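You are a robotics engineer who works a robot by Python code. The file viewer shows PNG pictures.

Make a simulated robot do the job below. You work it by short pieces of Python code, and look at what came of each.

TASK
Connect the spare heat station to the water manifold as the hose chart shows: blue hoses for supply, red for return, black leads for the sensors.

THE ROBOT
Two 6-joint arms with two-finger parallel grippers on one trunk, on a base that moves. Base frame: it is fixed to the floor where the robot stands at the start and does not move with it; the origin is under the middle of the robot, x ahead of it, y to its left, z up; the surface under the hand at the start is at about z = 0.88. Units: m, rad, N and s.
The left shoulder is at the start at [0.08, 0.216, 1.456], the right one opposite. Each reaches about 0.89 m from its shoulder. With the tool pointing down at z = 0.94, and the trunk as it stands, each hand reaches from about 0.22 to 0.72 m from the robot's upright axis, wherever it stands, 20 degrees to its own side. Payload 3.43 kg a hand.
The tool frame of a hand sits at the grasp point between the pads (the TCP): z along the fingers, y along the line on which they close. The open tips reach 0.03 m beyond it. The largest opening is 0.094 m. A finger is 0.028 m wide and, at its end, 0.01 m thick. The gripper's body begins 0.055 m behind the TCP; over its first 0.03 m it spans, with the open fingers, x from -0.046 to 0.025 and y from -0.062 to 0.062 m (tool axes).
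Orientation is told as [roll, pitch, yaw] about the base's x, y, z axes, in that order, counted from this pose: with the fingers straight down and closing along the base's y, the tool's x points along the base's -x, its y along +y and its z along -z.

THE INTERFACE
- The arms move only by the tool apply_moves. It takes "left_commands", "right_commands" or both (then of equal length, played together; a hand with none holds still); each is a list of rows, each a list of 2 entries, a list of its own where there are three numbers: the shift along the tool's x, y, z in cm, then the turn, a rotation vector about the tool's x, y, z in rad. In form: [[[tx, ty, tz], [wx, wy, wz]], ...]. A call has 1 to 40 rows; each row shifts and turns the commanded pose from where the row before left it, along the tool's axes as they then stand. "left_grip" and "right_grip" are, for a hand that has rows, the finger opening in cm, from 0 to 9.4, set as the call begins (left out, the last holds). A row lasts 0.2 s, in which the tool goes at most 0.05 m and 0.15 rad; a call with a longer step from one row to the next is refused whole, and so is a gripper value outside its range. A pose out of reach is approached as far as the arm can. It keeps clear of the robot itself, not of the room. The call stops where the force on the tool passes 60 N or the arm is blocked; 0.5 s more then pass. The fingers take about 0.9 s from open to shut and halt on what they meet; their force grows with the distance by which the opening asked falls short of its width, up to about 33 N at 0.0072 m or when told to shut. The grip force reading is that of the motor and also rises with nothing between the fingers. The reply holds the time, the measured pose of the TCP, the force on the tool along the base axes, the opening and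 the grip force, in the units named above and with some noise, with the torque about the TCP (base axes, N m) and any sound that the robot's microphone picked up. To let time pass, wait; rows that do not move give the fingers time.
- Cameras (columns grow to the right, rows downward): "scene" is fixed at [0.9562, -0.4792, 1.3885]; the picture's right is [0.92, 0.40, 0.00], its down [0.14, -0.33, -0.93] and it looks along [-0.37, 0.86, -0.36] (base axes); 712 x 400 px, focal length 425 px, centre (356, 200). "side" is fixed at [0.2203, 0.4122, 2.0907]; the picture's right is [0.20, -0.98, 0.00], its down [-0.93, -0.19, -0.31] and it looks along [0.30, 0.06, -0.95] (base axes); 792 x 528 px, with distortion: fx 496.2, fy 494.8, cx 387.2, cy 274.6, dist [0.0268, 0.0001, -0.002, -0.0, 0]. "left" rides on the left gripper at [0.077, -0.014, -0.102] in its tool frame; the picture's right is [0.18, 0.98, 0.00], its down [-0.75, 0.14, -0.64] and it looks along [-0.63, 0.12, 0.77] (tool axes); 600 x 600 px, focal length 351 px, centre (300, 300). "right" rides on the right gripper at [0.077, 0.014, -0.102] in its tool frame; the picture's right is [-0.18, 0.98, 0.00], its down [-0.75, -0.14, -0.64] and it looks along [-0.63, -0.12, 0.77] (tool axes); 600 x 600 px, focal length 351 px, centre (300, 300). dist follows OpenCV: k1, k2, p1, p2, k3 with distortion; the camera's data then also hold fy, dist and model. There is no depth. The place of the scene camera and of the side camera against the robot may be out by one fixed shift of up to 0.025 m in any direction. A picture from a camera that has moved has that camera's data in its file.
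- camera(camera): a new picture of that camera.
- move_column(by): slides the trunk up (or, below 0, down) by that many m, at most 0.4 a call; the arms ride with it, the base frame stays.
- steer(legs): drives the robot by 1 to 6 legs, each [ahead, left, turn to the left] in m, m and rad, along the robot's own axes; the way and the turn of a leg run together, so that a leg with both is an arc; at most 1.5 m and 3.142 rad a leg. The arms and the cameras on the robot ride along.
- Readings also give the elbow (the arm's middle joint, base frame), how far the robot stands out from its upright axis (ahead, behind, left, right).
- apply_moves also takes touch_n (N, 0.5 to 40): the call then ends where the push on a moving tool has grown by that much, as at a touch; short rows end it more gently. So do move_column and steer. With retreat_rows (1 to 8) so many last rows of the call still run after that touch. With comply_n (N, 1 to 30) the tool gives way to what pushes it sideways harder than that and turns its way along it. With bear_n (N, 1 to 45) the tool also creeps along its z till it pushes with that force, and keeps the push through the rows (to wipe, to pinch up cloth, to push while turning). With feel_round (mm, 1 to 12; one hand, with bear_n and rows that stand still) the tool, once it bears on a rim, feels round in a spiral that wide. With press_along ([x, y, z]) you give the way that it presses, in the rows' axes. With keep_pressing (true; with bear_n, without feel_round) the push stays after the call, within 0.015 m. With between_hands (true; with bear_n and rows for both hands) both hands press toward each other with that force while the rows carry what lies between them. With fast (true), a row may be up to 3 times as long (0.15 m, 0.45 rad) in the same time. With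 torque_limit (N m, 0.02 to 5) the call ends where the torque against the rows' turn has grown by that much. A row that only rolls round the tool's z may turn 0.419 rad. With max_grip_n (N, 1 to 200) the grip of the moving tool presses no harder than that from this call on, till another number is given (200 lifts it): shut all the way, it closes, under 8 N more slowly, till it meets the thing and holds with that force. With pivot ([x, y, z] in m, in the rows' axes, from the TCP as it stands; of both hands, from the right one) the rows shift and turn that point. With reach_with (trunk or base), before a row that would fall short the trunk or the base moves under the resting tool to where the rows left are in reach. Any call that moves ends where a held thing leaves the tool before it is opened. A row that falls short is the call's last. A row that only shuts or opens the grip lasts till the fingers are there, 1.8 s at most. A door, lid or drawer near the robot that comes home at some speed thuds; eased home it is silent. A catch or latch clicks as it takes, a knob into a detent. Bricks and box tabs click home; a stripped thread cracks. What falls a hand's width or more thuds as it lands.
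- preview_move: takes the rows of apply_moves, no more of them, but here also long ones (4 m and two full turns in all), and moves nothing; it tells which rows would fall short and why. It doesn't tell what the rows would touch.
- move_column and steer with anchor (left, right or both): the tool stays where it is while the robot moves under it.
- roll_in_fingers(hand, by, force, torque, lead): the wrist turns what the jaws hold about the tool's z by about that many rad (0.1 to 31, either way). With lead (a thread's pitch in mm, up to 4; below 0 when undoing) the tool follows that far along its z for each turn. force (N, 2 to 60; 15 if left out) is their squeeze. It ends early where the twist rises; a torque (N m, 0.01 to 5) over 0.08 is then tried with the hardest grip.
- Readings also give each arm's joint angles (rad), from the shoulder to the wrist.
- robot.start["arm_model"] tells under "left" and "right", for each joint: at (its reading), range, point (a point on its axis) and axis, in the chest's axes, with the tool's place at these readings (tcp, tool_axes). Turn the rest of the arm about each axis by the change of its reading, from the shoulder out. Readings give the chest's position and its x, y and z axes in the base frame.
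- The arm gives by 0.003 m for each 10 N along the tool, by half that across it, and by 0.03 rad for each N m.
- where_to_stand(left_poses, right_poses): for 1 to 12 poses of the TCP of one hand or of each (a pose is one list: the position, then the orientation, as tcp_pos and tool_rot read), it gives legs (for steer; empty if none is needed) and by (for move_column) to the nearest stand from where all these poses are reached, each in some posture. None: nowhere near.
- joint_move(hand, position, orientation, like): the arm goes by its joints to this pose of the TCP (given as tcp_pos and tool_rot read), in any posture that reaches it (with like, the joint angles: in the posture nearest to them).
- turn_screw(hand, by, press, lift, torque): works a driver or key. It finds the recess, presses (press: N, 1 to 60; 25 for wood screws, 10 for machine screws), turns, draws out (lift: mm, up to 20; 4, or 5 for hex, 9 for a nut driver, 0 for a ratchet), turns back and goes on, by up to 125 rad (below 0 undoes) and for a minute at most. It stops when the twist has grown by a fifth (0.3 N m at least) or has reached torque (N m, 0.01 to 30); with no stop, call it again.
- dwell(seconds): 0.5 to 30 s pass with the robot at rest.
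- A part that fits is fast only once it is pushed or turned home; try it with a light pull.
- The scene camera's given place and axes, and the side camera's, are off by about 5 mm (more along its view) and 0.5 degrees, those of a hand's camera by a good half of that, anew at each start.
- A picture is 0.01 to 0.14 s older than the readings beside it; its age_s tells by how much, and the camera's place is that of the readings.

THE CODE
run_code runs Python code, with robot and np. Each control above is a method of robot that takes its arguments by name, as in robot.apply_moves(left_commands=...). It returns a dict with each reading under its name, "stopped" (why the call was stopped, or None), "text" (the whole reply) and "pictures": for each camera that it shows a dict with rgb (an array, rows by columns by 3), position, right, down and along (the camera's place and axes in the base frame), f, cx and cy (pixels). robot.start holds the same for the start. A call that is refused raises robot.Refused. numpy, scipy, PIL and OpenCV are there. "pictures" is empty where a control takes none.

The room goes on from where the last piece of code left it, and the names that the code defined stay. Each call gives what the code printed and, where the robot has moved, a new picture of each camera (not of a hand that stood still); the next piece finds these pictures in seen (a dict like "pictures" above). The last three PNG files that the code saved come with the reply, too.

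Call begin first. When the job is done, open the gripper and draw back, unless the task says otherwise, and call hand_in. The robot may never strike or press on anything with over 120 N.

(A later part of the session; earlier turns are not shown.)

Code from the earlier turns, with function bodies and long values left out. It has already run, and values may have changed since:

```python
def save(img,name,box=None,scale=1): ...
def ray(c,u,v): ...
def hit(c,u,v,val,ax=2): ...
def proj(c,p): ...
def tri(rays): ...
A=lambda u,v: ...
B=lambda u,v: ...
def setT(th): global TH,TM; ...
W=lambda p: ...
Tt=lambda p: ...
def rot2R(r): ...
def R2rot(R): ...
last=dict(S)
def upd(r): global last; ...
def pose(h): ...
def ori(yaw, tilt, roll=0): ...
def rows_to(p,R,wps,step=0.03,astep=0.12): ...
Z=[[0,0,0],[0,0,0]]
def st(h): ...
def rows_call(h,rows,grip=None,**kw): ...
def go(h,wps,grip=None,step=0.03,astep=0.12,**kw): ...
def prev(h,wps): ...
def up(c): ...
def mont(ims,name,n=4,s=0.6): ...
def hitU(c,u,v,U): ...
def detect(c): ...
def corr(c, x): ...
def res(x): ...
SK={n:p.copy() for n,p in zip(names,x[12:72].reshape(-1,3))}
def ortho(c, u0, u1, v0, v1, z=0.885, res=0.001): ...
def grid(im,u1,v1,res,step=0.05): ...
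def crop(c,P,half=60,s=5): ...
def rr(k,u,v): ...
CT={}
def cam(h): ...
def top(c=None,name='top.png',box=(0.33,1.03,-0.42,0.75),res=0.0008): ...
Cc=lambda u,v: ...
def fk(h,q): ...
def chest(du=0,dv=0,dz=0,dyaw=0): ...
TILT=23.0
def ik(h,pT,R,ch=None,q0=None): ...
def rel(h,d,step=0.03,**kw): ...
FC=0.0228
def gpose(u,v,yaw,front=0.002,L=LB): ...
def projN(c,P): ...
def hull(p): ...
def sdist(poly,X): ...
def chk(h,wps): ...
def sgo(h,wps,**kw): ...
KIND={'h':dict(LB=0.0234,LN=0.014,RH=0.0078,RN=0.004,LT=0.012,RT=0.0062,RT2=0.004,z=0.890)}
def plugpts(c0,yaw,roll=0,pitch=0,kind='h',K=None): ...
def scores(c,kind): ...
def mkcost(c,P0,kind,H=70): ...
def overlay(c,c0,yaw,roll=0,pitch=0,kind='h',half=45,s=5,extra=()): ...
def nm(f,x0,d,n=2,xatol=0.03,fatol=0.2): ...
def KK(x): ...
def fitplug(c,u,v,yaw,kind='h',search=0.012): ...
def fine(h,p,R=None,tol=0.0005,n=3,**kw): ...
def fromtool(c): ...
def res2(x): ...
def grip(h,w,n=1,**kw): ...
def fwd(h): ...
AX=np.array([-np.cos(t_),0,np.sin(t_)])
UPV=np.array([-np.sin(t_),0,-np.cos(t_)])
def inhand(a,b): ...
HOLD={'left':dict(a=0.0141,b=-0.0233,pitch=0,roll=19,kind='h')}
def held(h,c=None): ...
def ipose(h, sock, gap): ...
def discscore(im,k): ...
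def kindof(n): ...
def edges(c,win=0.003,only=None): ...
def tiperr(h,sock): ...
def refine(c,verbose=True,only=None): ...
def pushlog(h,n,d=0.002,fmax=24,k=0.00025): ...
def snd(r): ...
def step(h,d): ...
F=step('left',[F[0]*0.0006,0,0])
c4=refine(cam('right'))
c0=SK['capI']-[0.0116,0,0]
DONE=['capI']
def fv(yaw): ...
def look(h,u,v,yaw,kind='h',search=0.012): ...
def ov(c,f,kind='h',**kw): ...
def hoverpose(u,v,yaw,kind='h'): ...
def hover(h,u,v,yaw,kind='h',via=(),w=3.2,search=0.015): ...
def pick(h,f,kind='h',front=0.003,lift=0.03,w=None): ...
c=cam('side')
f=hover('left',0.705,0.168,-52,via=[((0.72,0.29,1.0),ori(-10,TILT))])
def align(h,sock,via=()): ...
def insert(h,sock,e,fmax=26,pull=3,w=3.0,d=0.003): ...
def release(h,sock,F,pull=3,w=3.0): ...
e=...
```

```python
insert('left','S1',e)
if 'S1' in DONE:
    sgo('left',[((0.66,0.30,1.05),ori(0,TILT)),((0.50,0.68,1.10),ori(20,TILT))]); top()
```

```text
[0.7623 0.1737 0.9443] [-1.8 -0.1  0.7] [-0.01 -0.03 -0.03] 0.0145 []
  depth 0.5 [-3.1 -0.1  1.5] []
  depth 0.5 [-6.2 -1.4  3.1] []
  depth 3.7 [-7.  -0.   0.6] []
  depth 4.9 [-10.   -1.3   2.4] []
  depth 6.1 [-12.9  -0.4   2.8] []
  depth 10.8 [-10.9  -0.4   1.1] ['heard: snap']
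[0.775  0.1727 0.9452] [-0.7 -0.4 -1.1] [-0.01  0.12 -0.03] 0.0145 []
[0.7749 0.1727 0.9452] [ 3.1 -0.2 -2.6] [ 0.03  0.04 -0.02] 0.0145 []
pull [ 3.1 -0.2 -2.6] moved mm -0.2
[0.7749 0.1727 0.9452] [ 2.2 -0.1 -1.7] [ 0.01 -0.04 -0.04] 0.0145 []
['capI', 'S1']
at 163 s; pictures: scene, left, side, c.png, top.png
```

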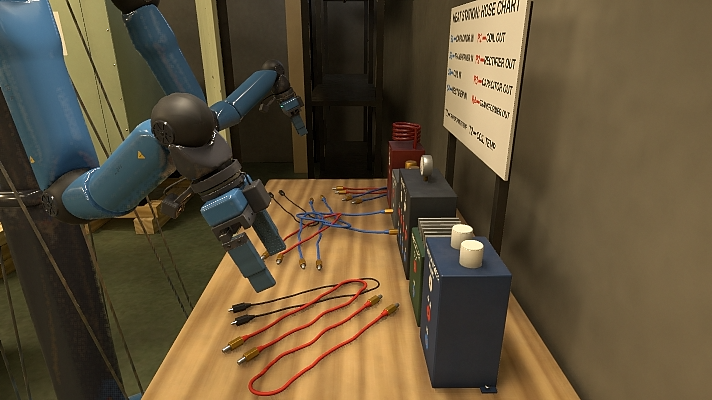

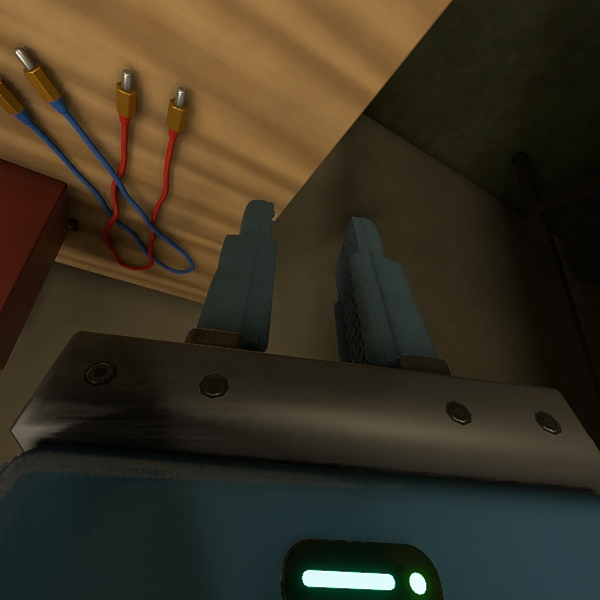

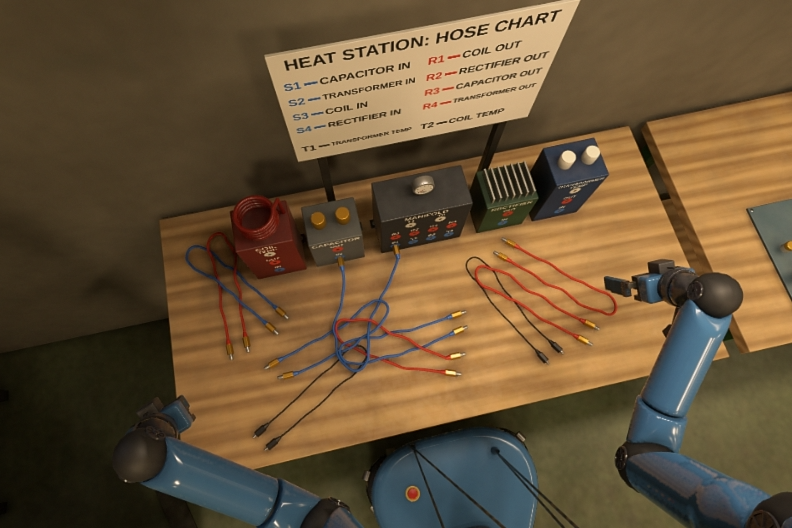

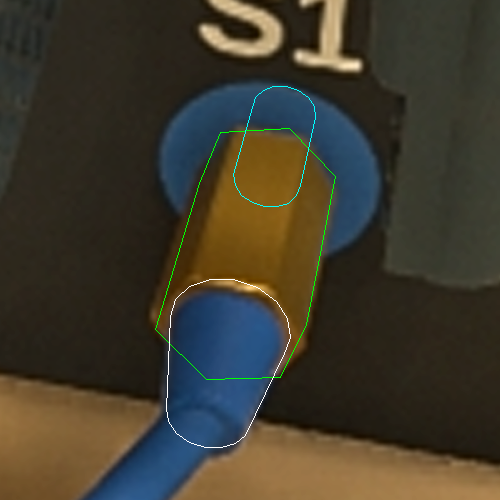

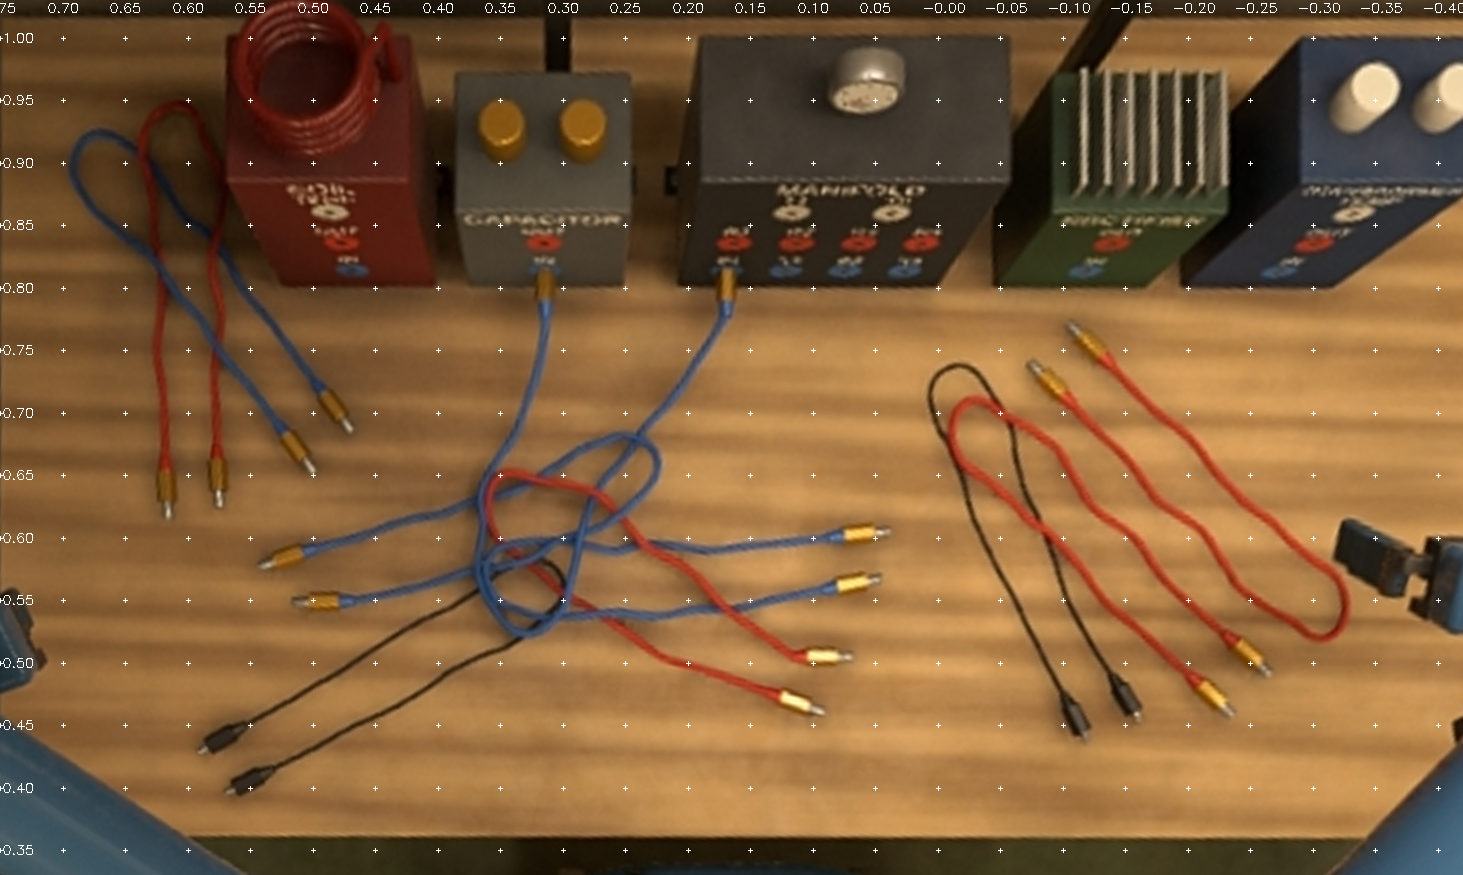

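```python
sgo('left',[((0.56,0.45,1.06),ori(0,15)),((0.60,0.31,1.03),ori(0,5))],grip=9.4); upd(robot.dwell(seconds=0.5))
c=cam('left'); save(up(c),'a.png',(0,300,600,600),2.5)
```

```text
at 167 s; pictures: scene, left, side, a.png
```

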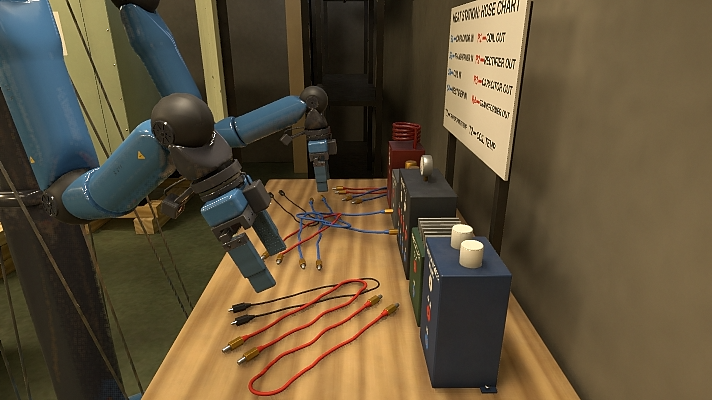

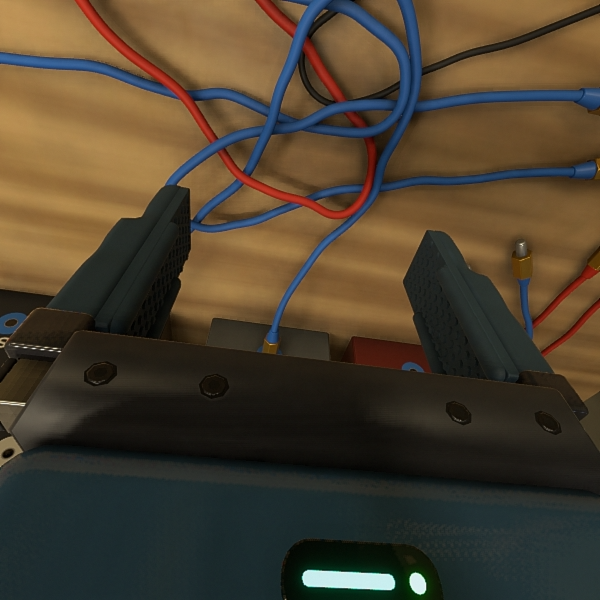

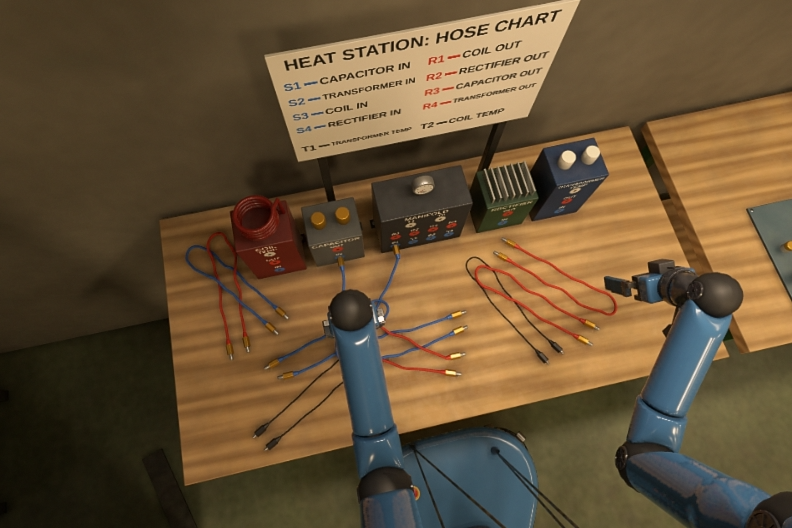

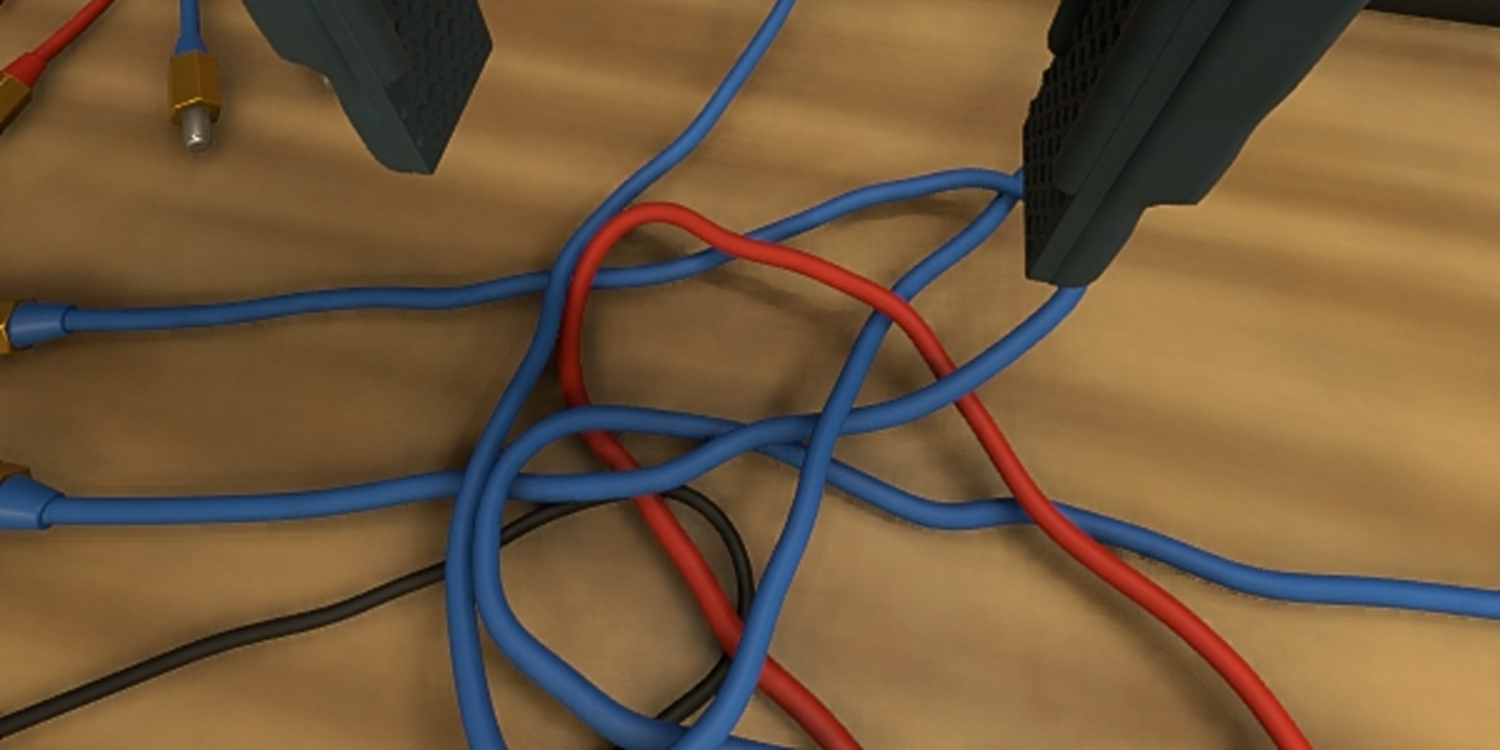

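```python
PARK={'left':((0.50,0.66,1.08),ori(20,TILT)),'right':((0.52,-0.36,1.08),ori(-10,TILT))}
sgo('left',[((0.56,0.45,1.08),ori(0,15)),((0.50,0.66,1.13),ori(20,TILT))])
upd(robot.move_column(by=-0.06))
sgo('right',[((0.58,0.0,1.04),ori(-10,TILT)),((0.63,0.235,0.985),ori(-20,15))],grip=6.0); upd(robot.dwell(seconds=0.5)); st('right')
c=cam('right'); save(grid(ortho(c,0.56,0.74,0.14,0.34,0.889,0.0002),0.74,0.34,0.0002,0.02),'a.png')
```

```text
right T[0.6292 0.235  0.9846] yaw -20.0 tilt 15.0 F[ 0.2  0.6 -0.1] w 0.0599 gf 0.0 q [-0.714, 0.602, 0.0, 1.159, -0.232, -1.632, 1.04] t 176.4 stop None
at 176 s; pictures: scene, right, left, side, a.png
```

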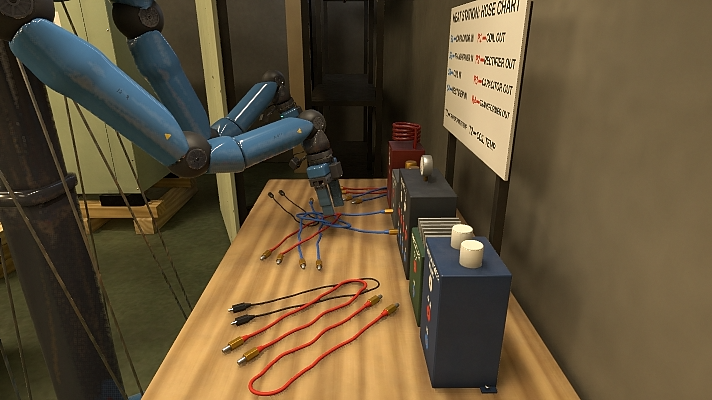

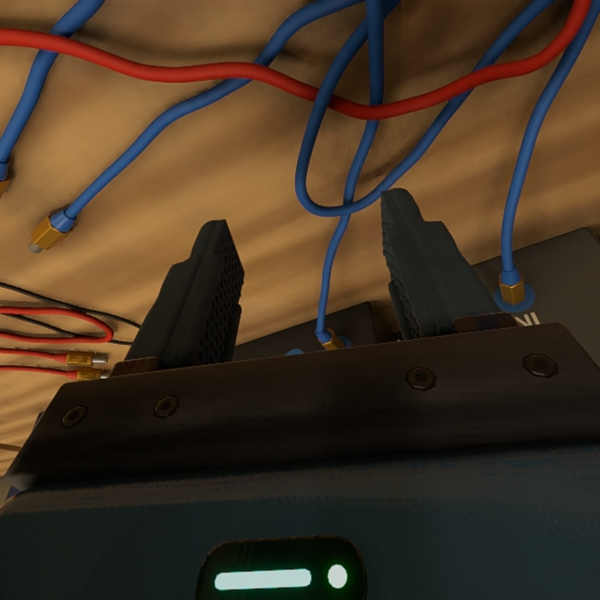

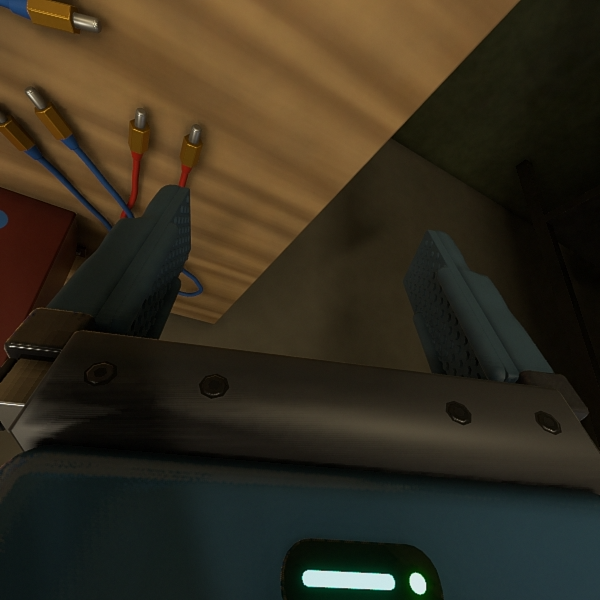

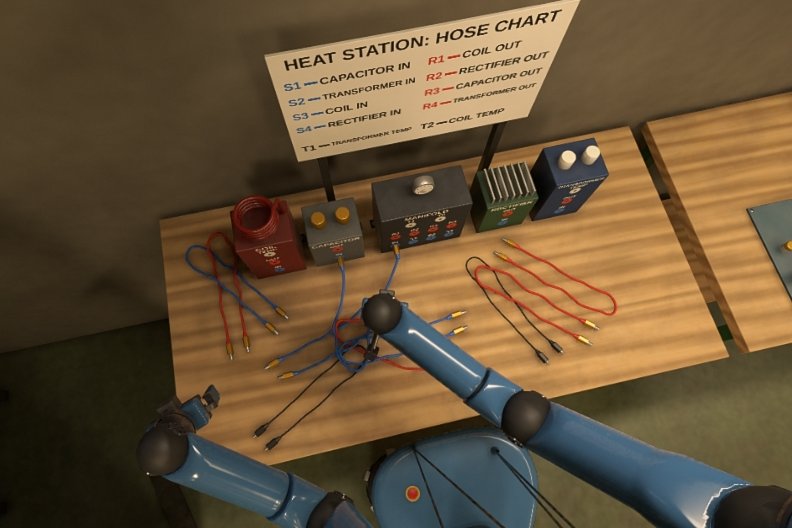

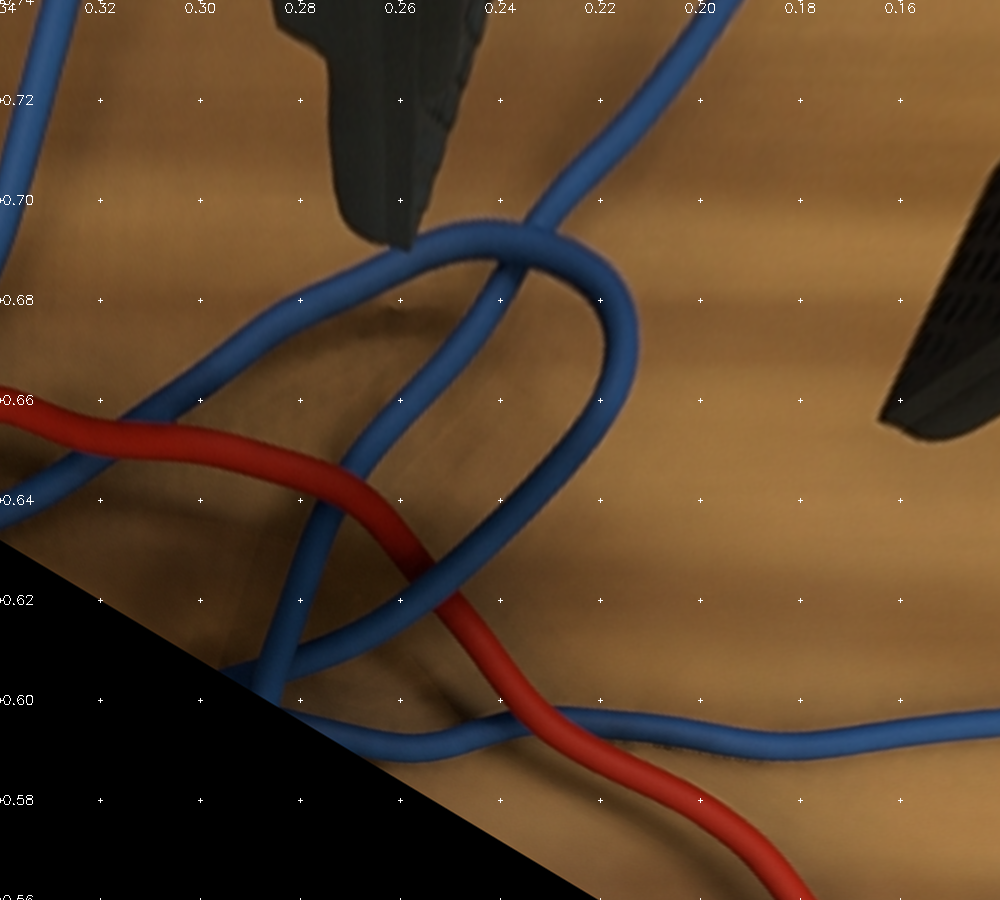

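```python
R=ori(-20,15); p=np.array([0.645,0.226,0.918])
go('right',[(p+[0,0,0.03],R)],grip=2.4,step=0.015)
go('right',[(p,R)],step=0.005,touch_n=3); st('right')
c1=cam('right')
grip('right',0,max_grip_n=15); st('right')
def drag(h,wps,fl=6,step=0.012):
    p,R=pose(h); rows=rows_to(p,R,[(W(q),Q) for q,Q in wps],step,0.06)
    for i in range(0,len(rows),5):
        r=rows_call(h,rows[i:i+5]); F=Tt(last[h+'_force'])
        if np.linalg.norm(F)>2.5 or snd(r): print(Tt(pose(h)[0]),F.round(1),last[h+'_width'],snd(r))
        if r['stopped'] or np.linalg.norm(F)>fl or 'out of reach' in r['text']: print('halt',r['text'][-300:] if 'out of reach' in r['text'] else ''); return False
    return True
if last['right_width']>0.003:
    drag('right',[((0.65,0.19,0.94),R),((0.66,0.08,0.95),R)]); st('right')
save(up(c1),'a.png',(150,250,450,500),2.5)
```

```text
right T[0.6459 0.2248 0.9189] yaw -19.9 tilt 15.2 F[0.7 0.1 0. ] w 0.0238 gf 0.0 q [-0.682, 0.637, 0.0, 0.888, -0.232, -1.396, 1.065] t 179.2 stop None
right T[0.6457 0.2252 0.919 ] yaw -19.8 tilt 15.3 F[-0.4  0.6  0.8] w 0.0053 gf 27.9 q [-0.684, 0.637, 0.0, 0.89, -0.232, -1.396, 1.065] t 180.9 stop None
right T[0.6589 0.0805 0.9496] yaw -20.2 tilt 14.7 F[-0.8 -0.2 -0.1] w 0.0054 gf 16.7 q [-0.433, 0.401, 0.0, 1.375, -0.18, -1.59, 0.773] t 185.1 stop None
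at 185 s; pictures: scene, right, side, a.png
```

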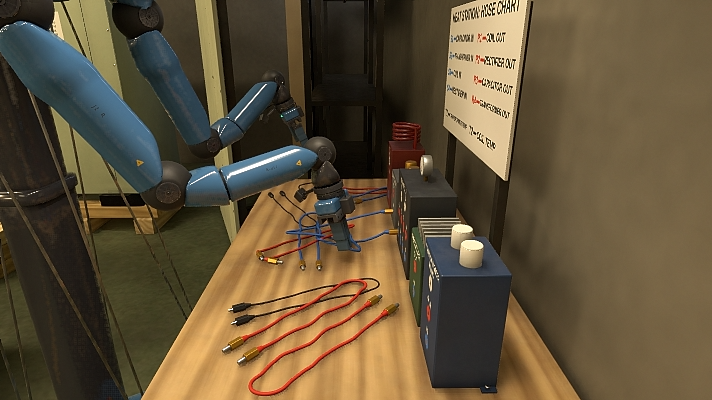

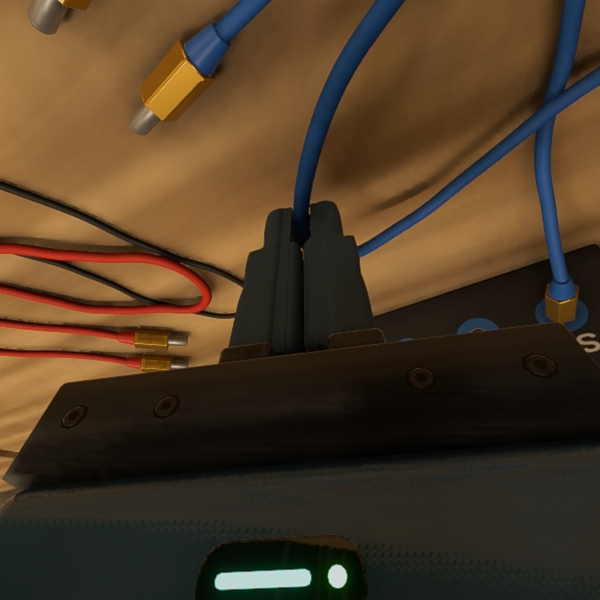

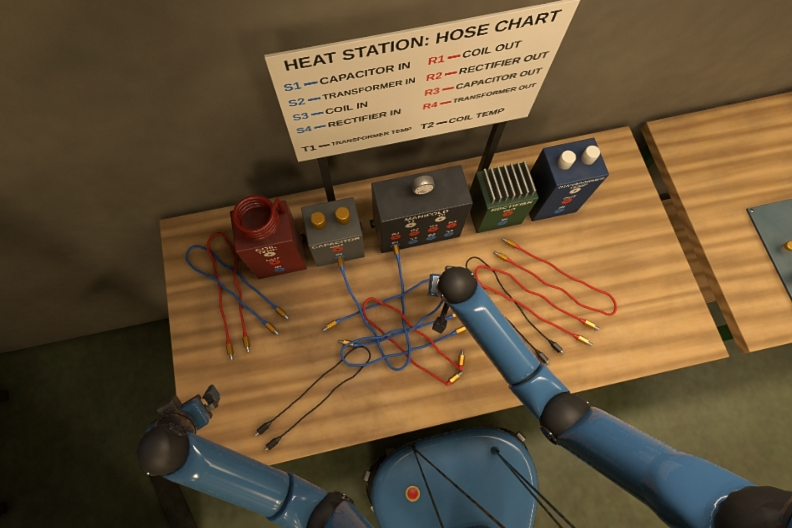

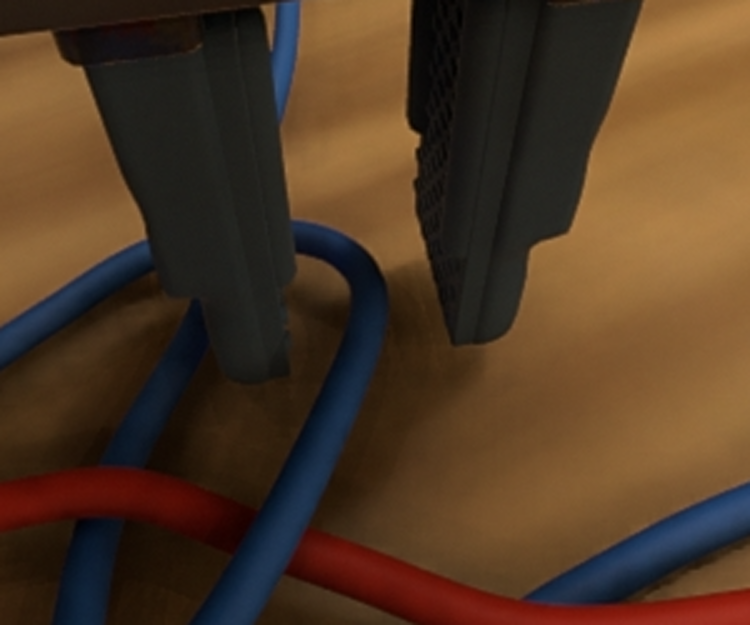

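```python
drag('right',[((0.66,-0.08,0.96),R)]); st('right')
top(box=(0.33,0.85,-0.25,0.55),res=0.0006)
```

```text
right T[ 0.6611 -0.0798  0.9603] yaw -20.2 tilt 15.0 F[ 0.2  0.8 -0.5] w 0.0054 gf 17.3 q [-0.106, 0.286, 0.0, 1.585, -0.117, -1.637, 0.445] t 189.2 stop None
at 190 s; pictures: scene, right, side, top.png
```

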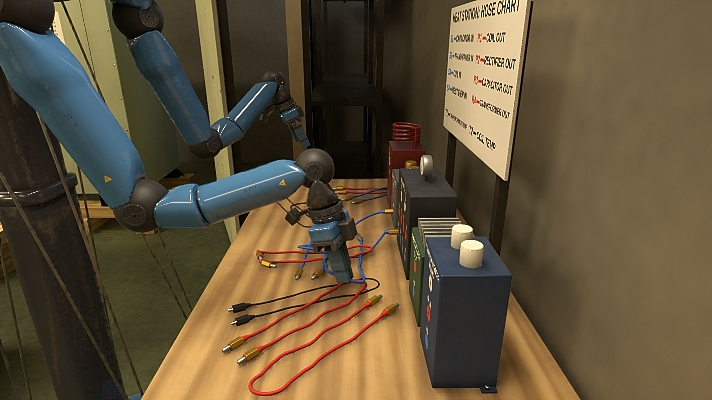

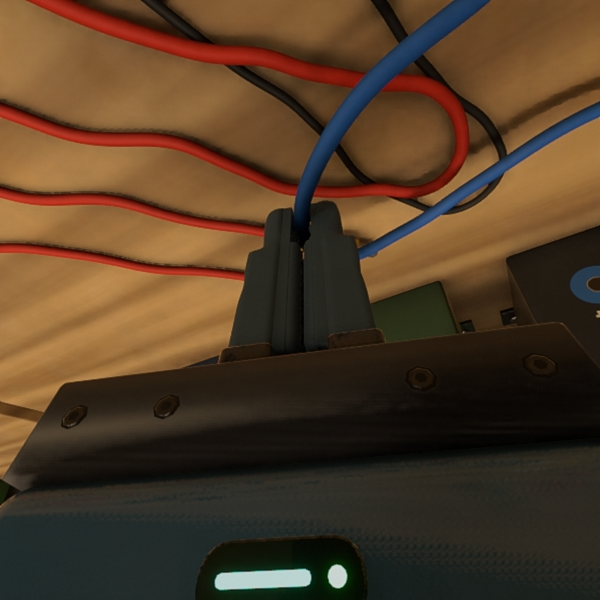

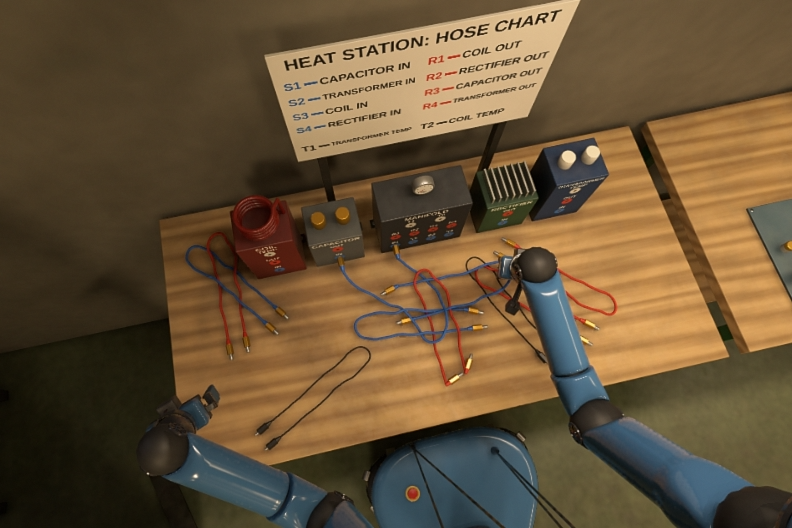

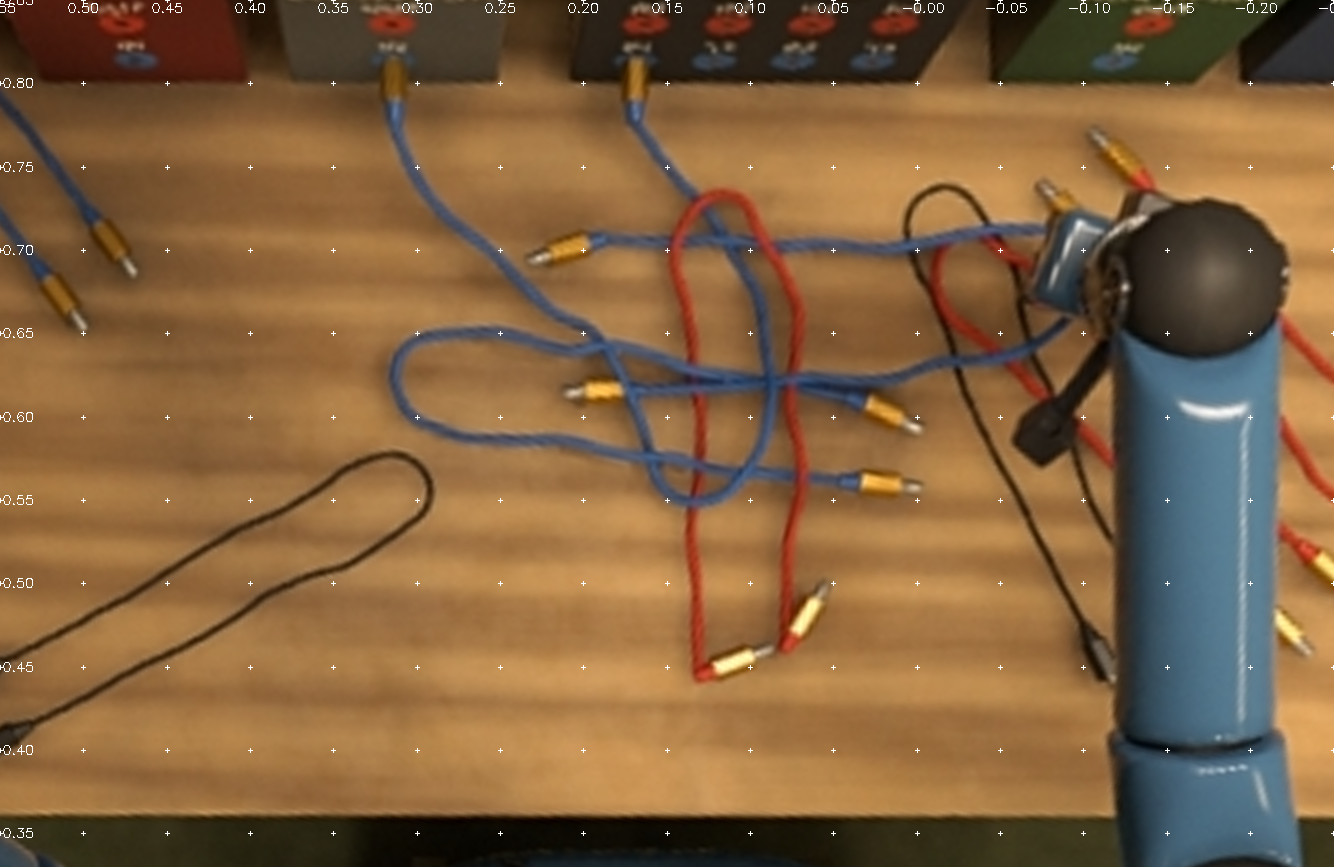

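```python
drag('right',[((0.655,-0.20,1.02),R)]); st('right')
top(box=(0.33,0.85,-0.25,0.55),res=0.0006)
```

```text
right T[ 0.6542 -0.1995  1.0192] yaw -19.8 tilt 14.9 F[ 0.2  0.6 -0.4] w 0.0054 gf 16.9 q [0.161, 0.318, 0.0, 1.73, -0.052, -1.792, 0.173] t 193.5 stop None
at 194 s; pictures: scene, right, side, top.png
```

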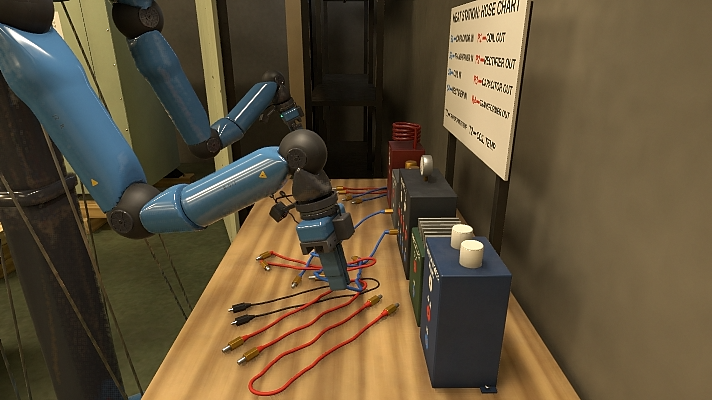

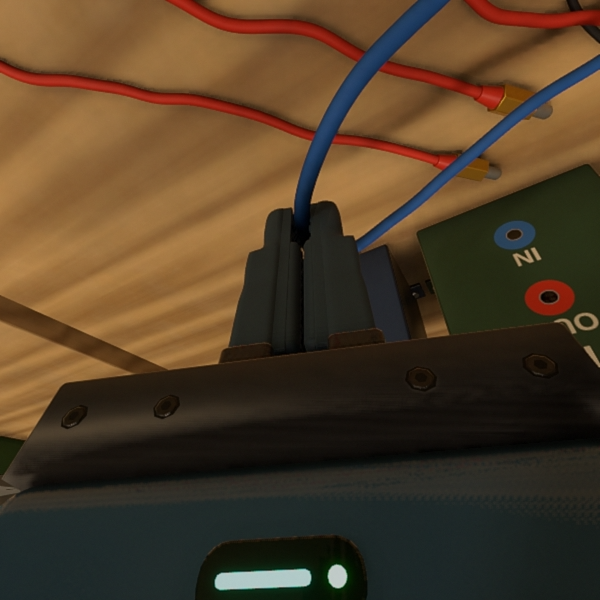

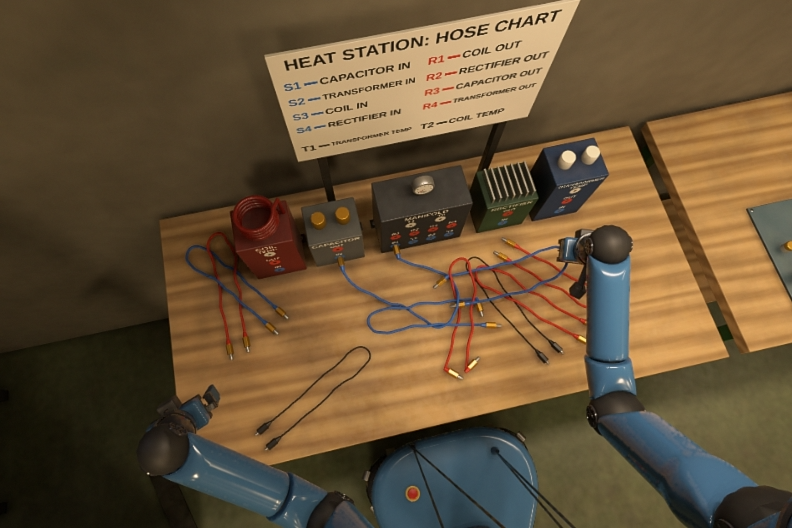

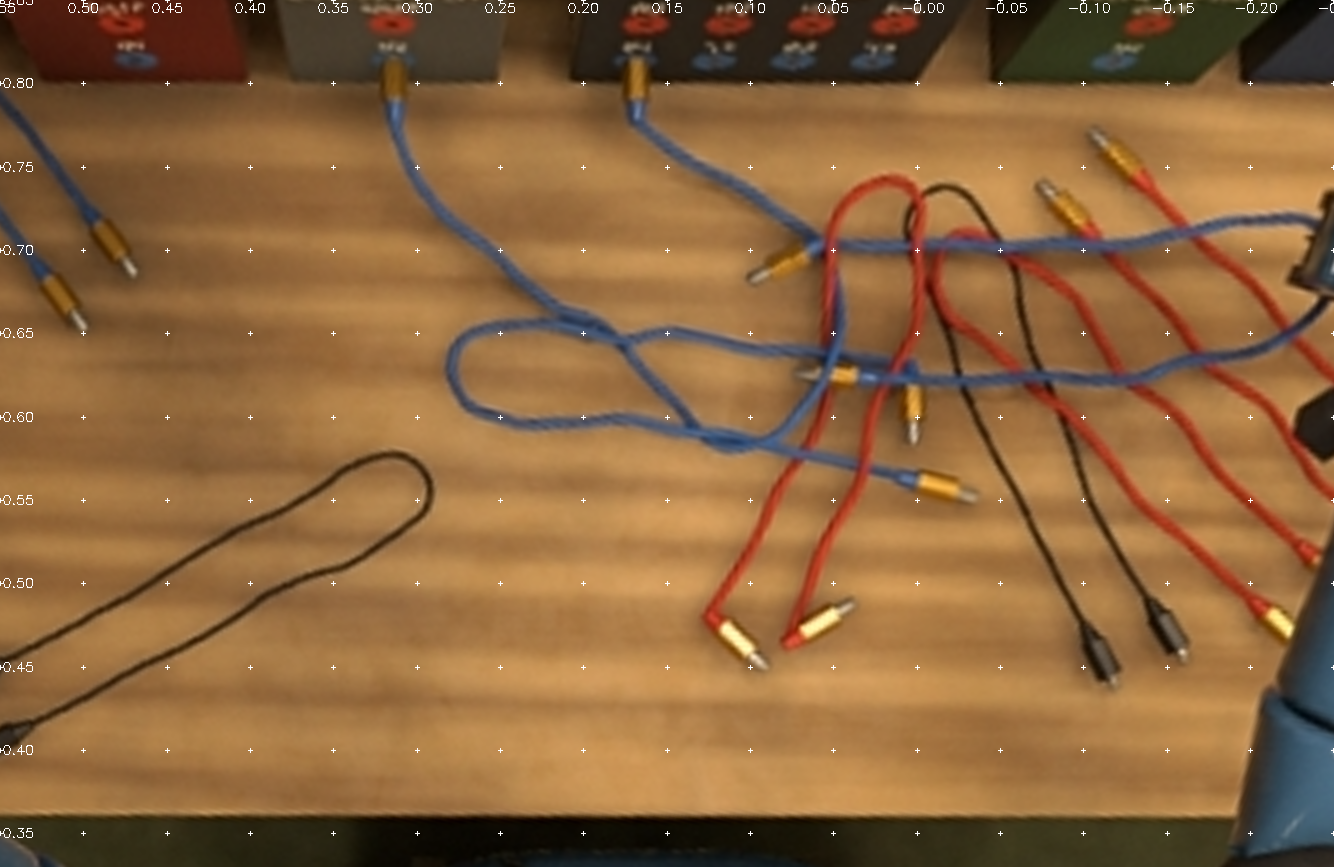

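```python
R2=ori(-20,40)
print(prev('right',[((0.655,-0.20,1.15),R2),((0.66,-0.14,1.30),R2)]))
drag('right',[((0.655,-0.20,1.15),R2),((0.66,-0.14,1.30),R2)]); upd(robot.dwell(seconds=1.0)); st('right')
save(cam('scene')['rgb'],'a.png',(200,60,520,400),3)
```

```text
right hand would fall short: row 2 (row 2: joint 5 at its end (1 is at the shoulder); short by 0.058 m and 0.0 rad; no clear posture reaches the last pose from here; it does with the base -0.071 m ahead and 0.071 to the left; it does with the tool turned by [0.157, -0.175, 0.122] rad about the base axes; with reach_with the robot looks for a place from which the rows are in reach)
halt rn about the tool's z of: [2.793, -3.142]
trunk travel left (down, up): [-0.766, 0.074]
robot x, y, heading: [0.0352, 0.1268, 0.431]
stands out: [0.608, 0.41, 0.619, 0.346]
chest position: [0.0322, 0.1254, 1.4371]
chest axes: [[0.9095, 0.4158, -0.0002], [-0.4158, 0.9095, 0.0], [0.0002, 0.0001, 1.0]]
right T[ 0.6591 -0.1614  1.245 ] yaw -19.9 tilt 40.3 F[ 0.1 -0.  -0.5] w 0.0053 gf 16.7 q [0.016, 0.475, 0.0, 2.215, -0.239, -2.002, 0.161] t 201.7 stop None
at 202 s; pictures: scene, right, side, a.png
```

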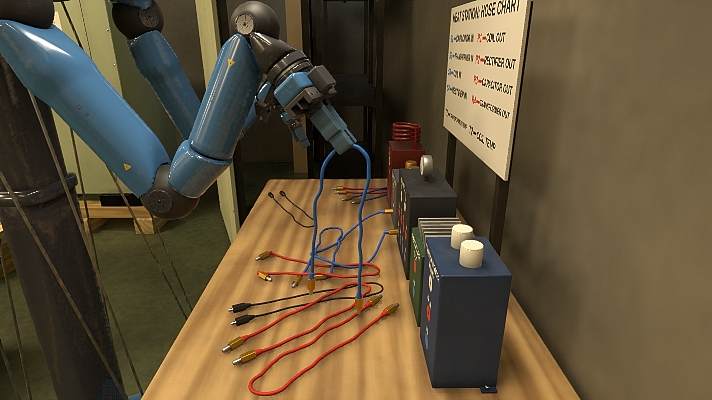

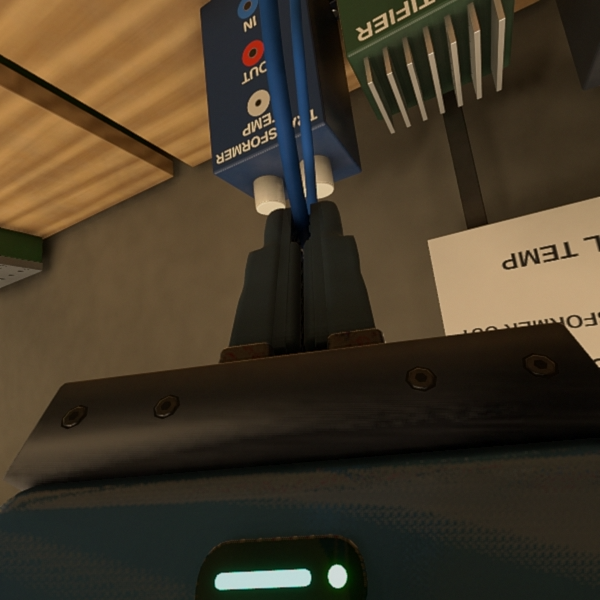

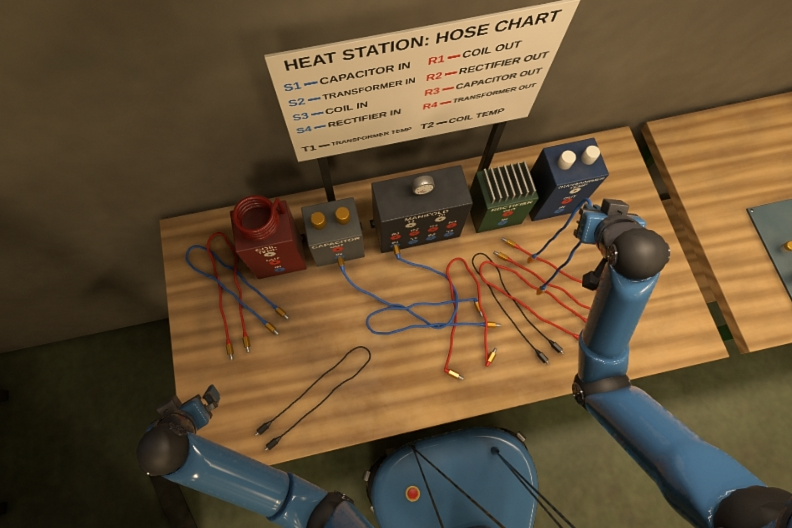

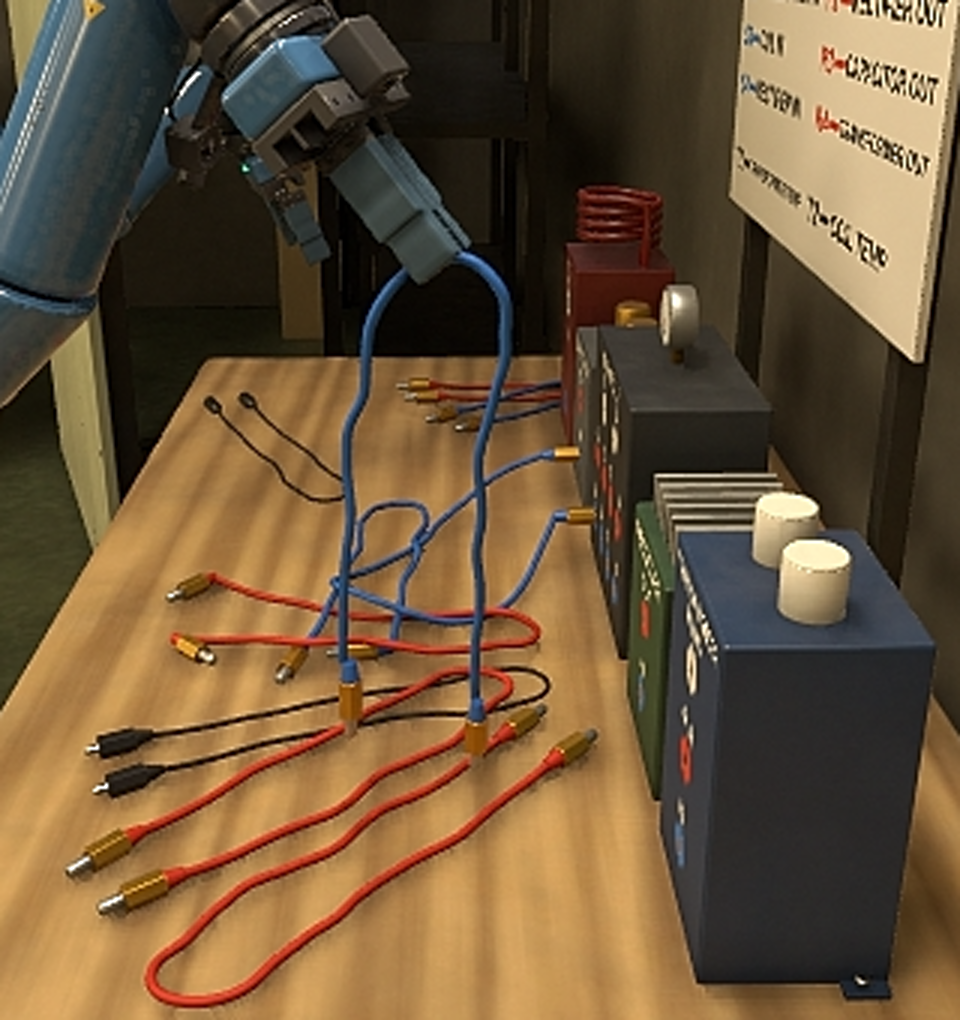

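```python
R3=ori(-85,35)
w1=[((0.68,-0.25,1.245),ori(-40,42)),((0.715,-0.44,1.24),ori(-85,42))]
print(prev('right',w1)); 
w2=[((0.715,-0.44,1.205),ori(-85,40)),((0.67,-0.44,1.17),R3),((0.56,-0.44,1.08),ori(-85,25)),((0.48,-0.44,0.98),ori(-85,15)),((0.445,-0.44,0.925),ori(-85,10))]
print(prev('right',w1+w2))
```

```text
every row is in reach
every row is in reach
at 206 s; pictures: scene, side
```

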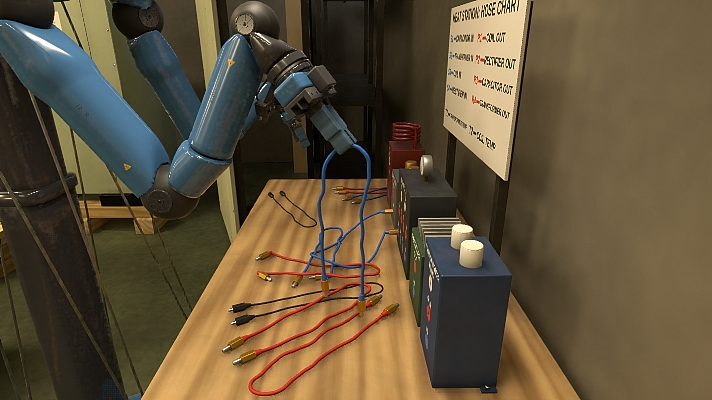

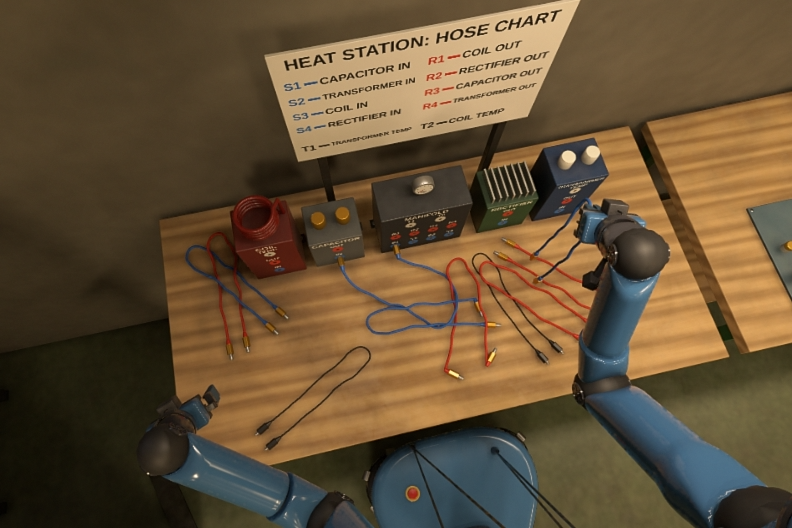

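```python
w1=[((0.67,-0.25,1.25),ori(-40,45)),((0.715,-0.405,1.25),ori(-85,45))]
go('right',w1,step=0.012,astep=0.05); upd(robot.dwell(seconds=3)); st('right')
w2=[((0.715,-0.405,1.215),ori(-85,40)),((0.67,-0.405,1.175),R3),((0.56,-0.405,1.08),ori(-85,25)),((0.49,-0.405,0.98),ori(-85,15)),((0.45,-0.405,0.925),ori(-85,10))]
go('right',w2,step=0.012,astep=0.05); st('right')
top(box=(0.33,0.85,-0.6,0.35),res=0.0007)
```

```text
right T[ 0.7129 -0.4026  1.2508] yaw -84.8 tilt 45.1 F[-0.3  1.1 -0.1] w 0.0053 gf 17.1 q [0.272, 0.826, 0.0, 1.449, -0.763, -1.845, 0.834] t 218.2 stop None
right T[ 0.4532 -0.4051  0.9266] yaw -85.2 tilt 10.0 F[-0.2 -0.5  0.4] w 0.0053 gf 16.3 q [0.737, 0.087, 0.0, 1.749, -0.122, -1.709, 0.735] t 226.6 stop None
at 227 s; pictures: scene, right, side, top.png
```

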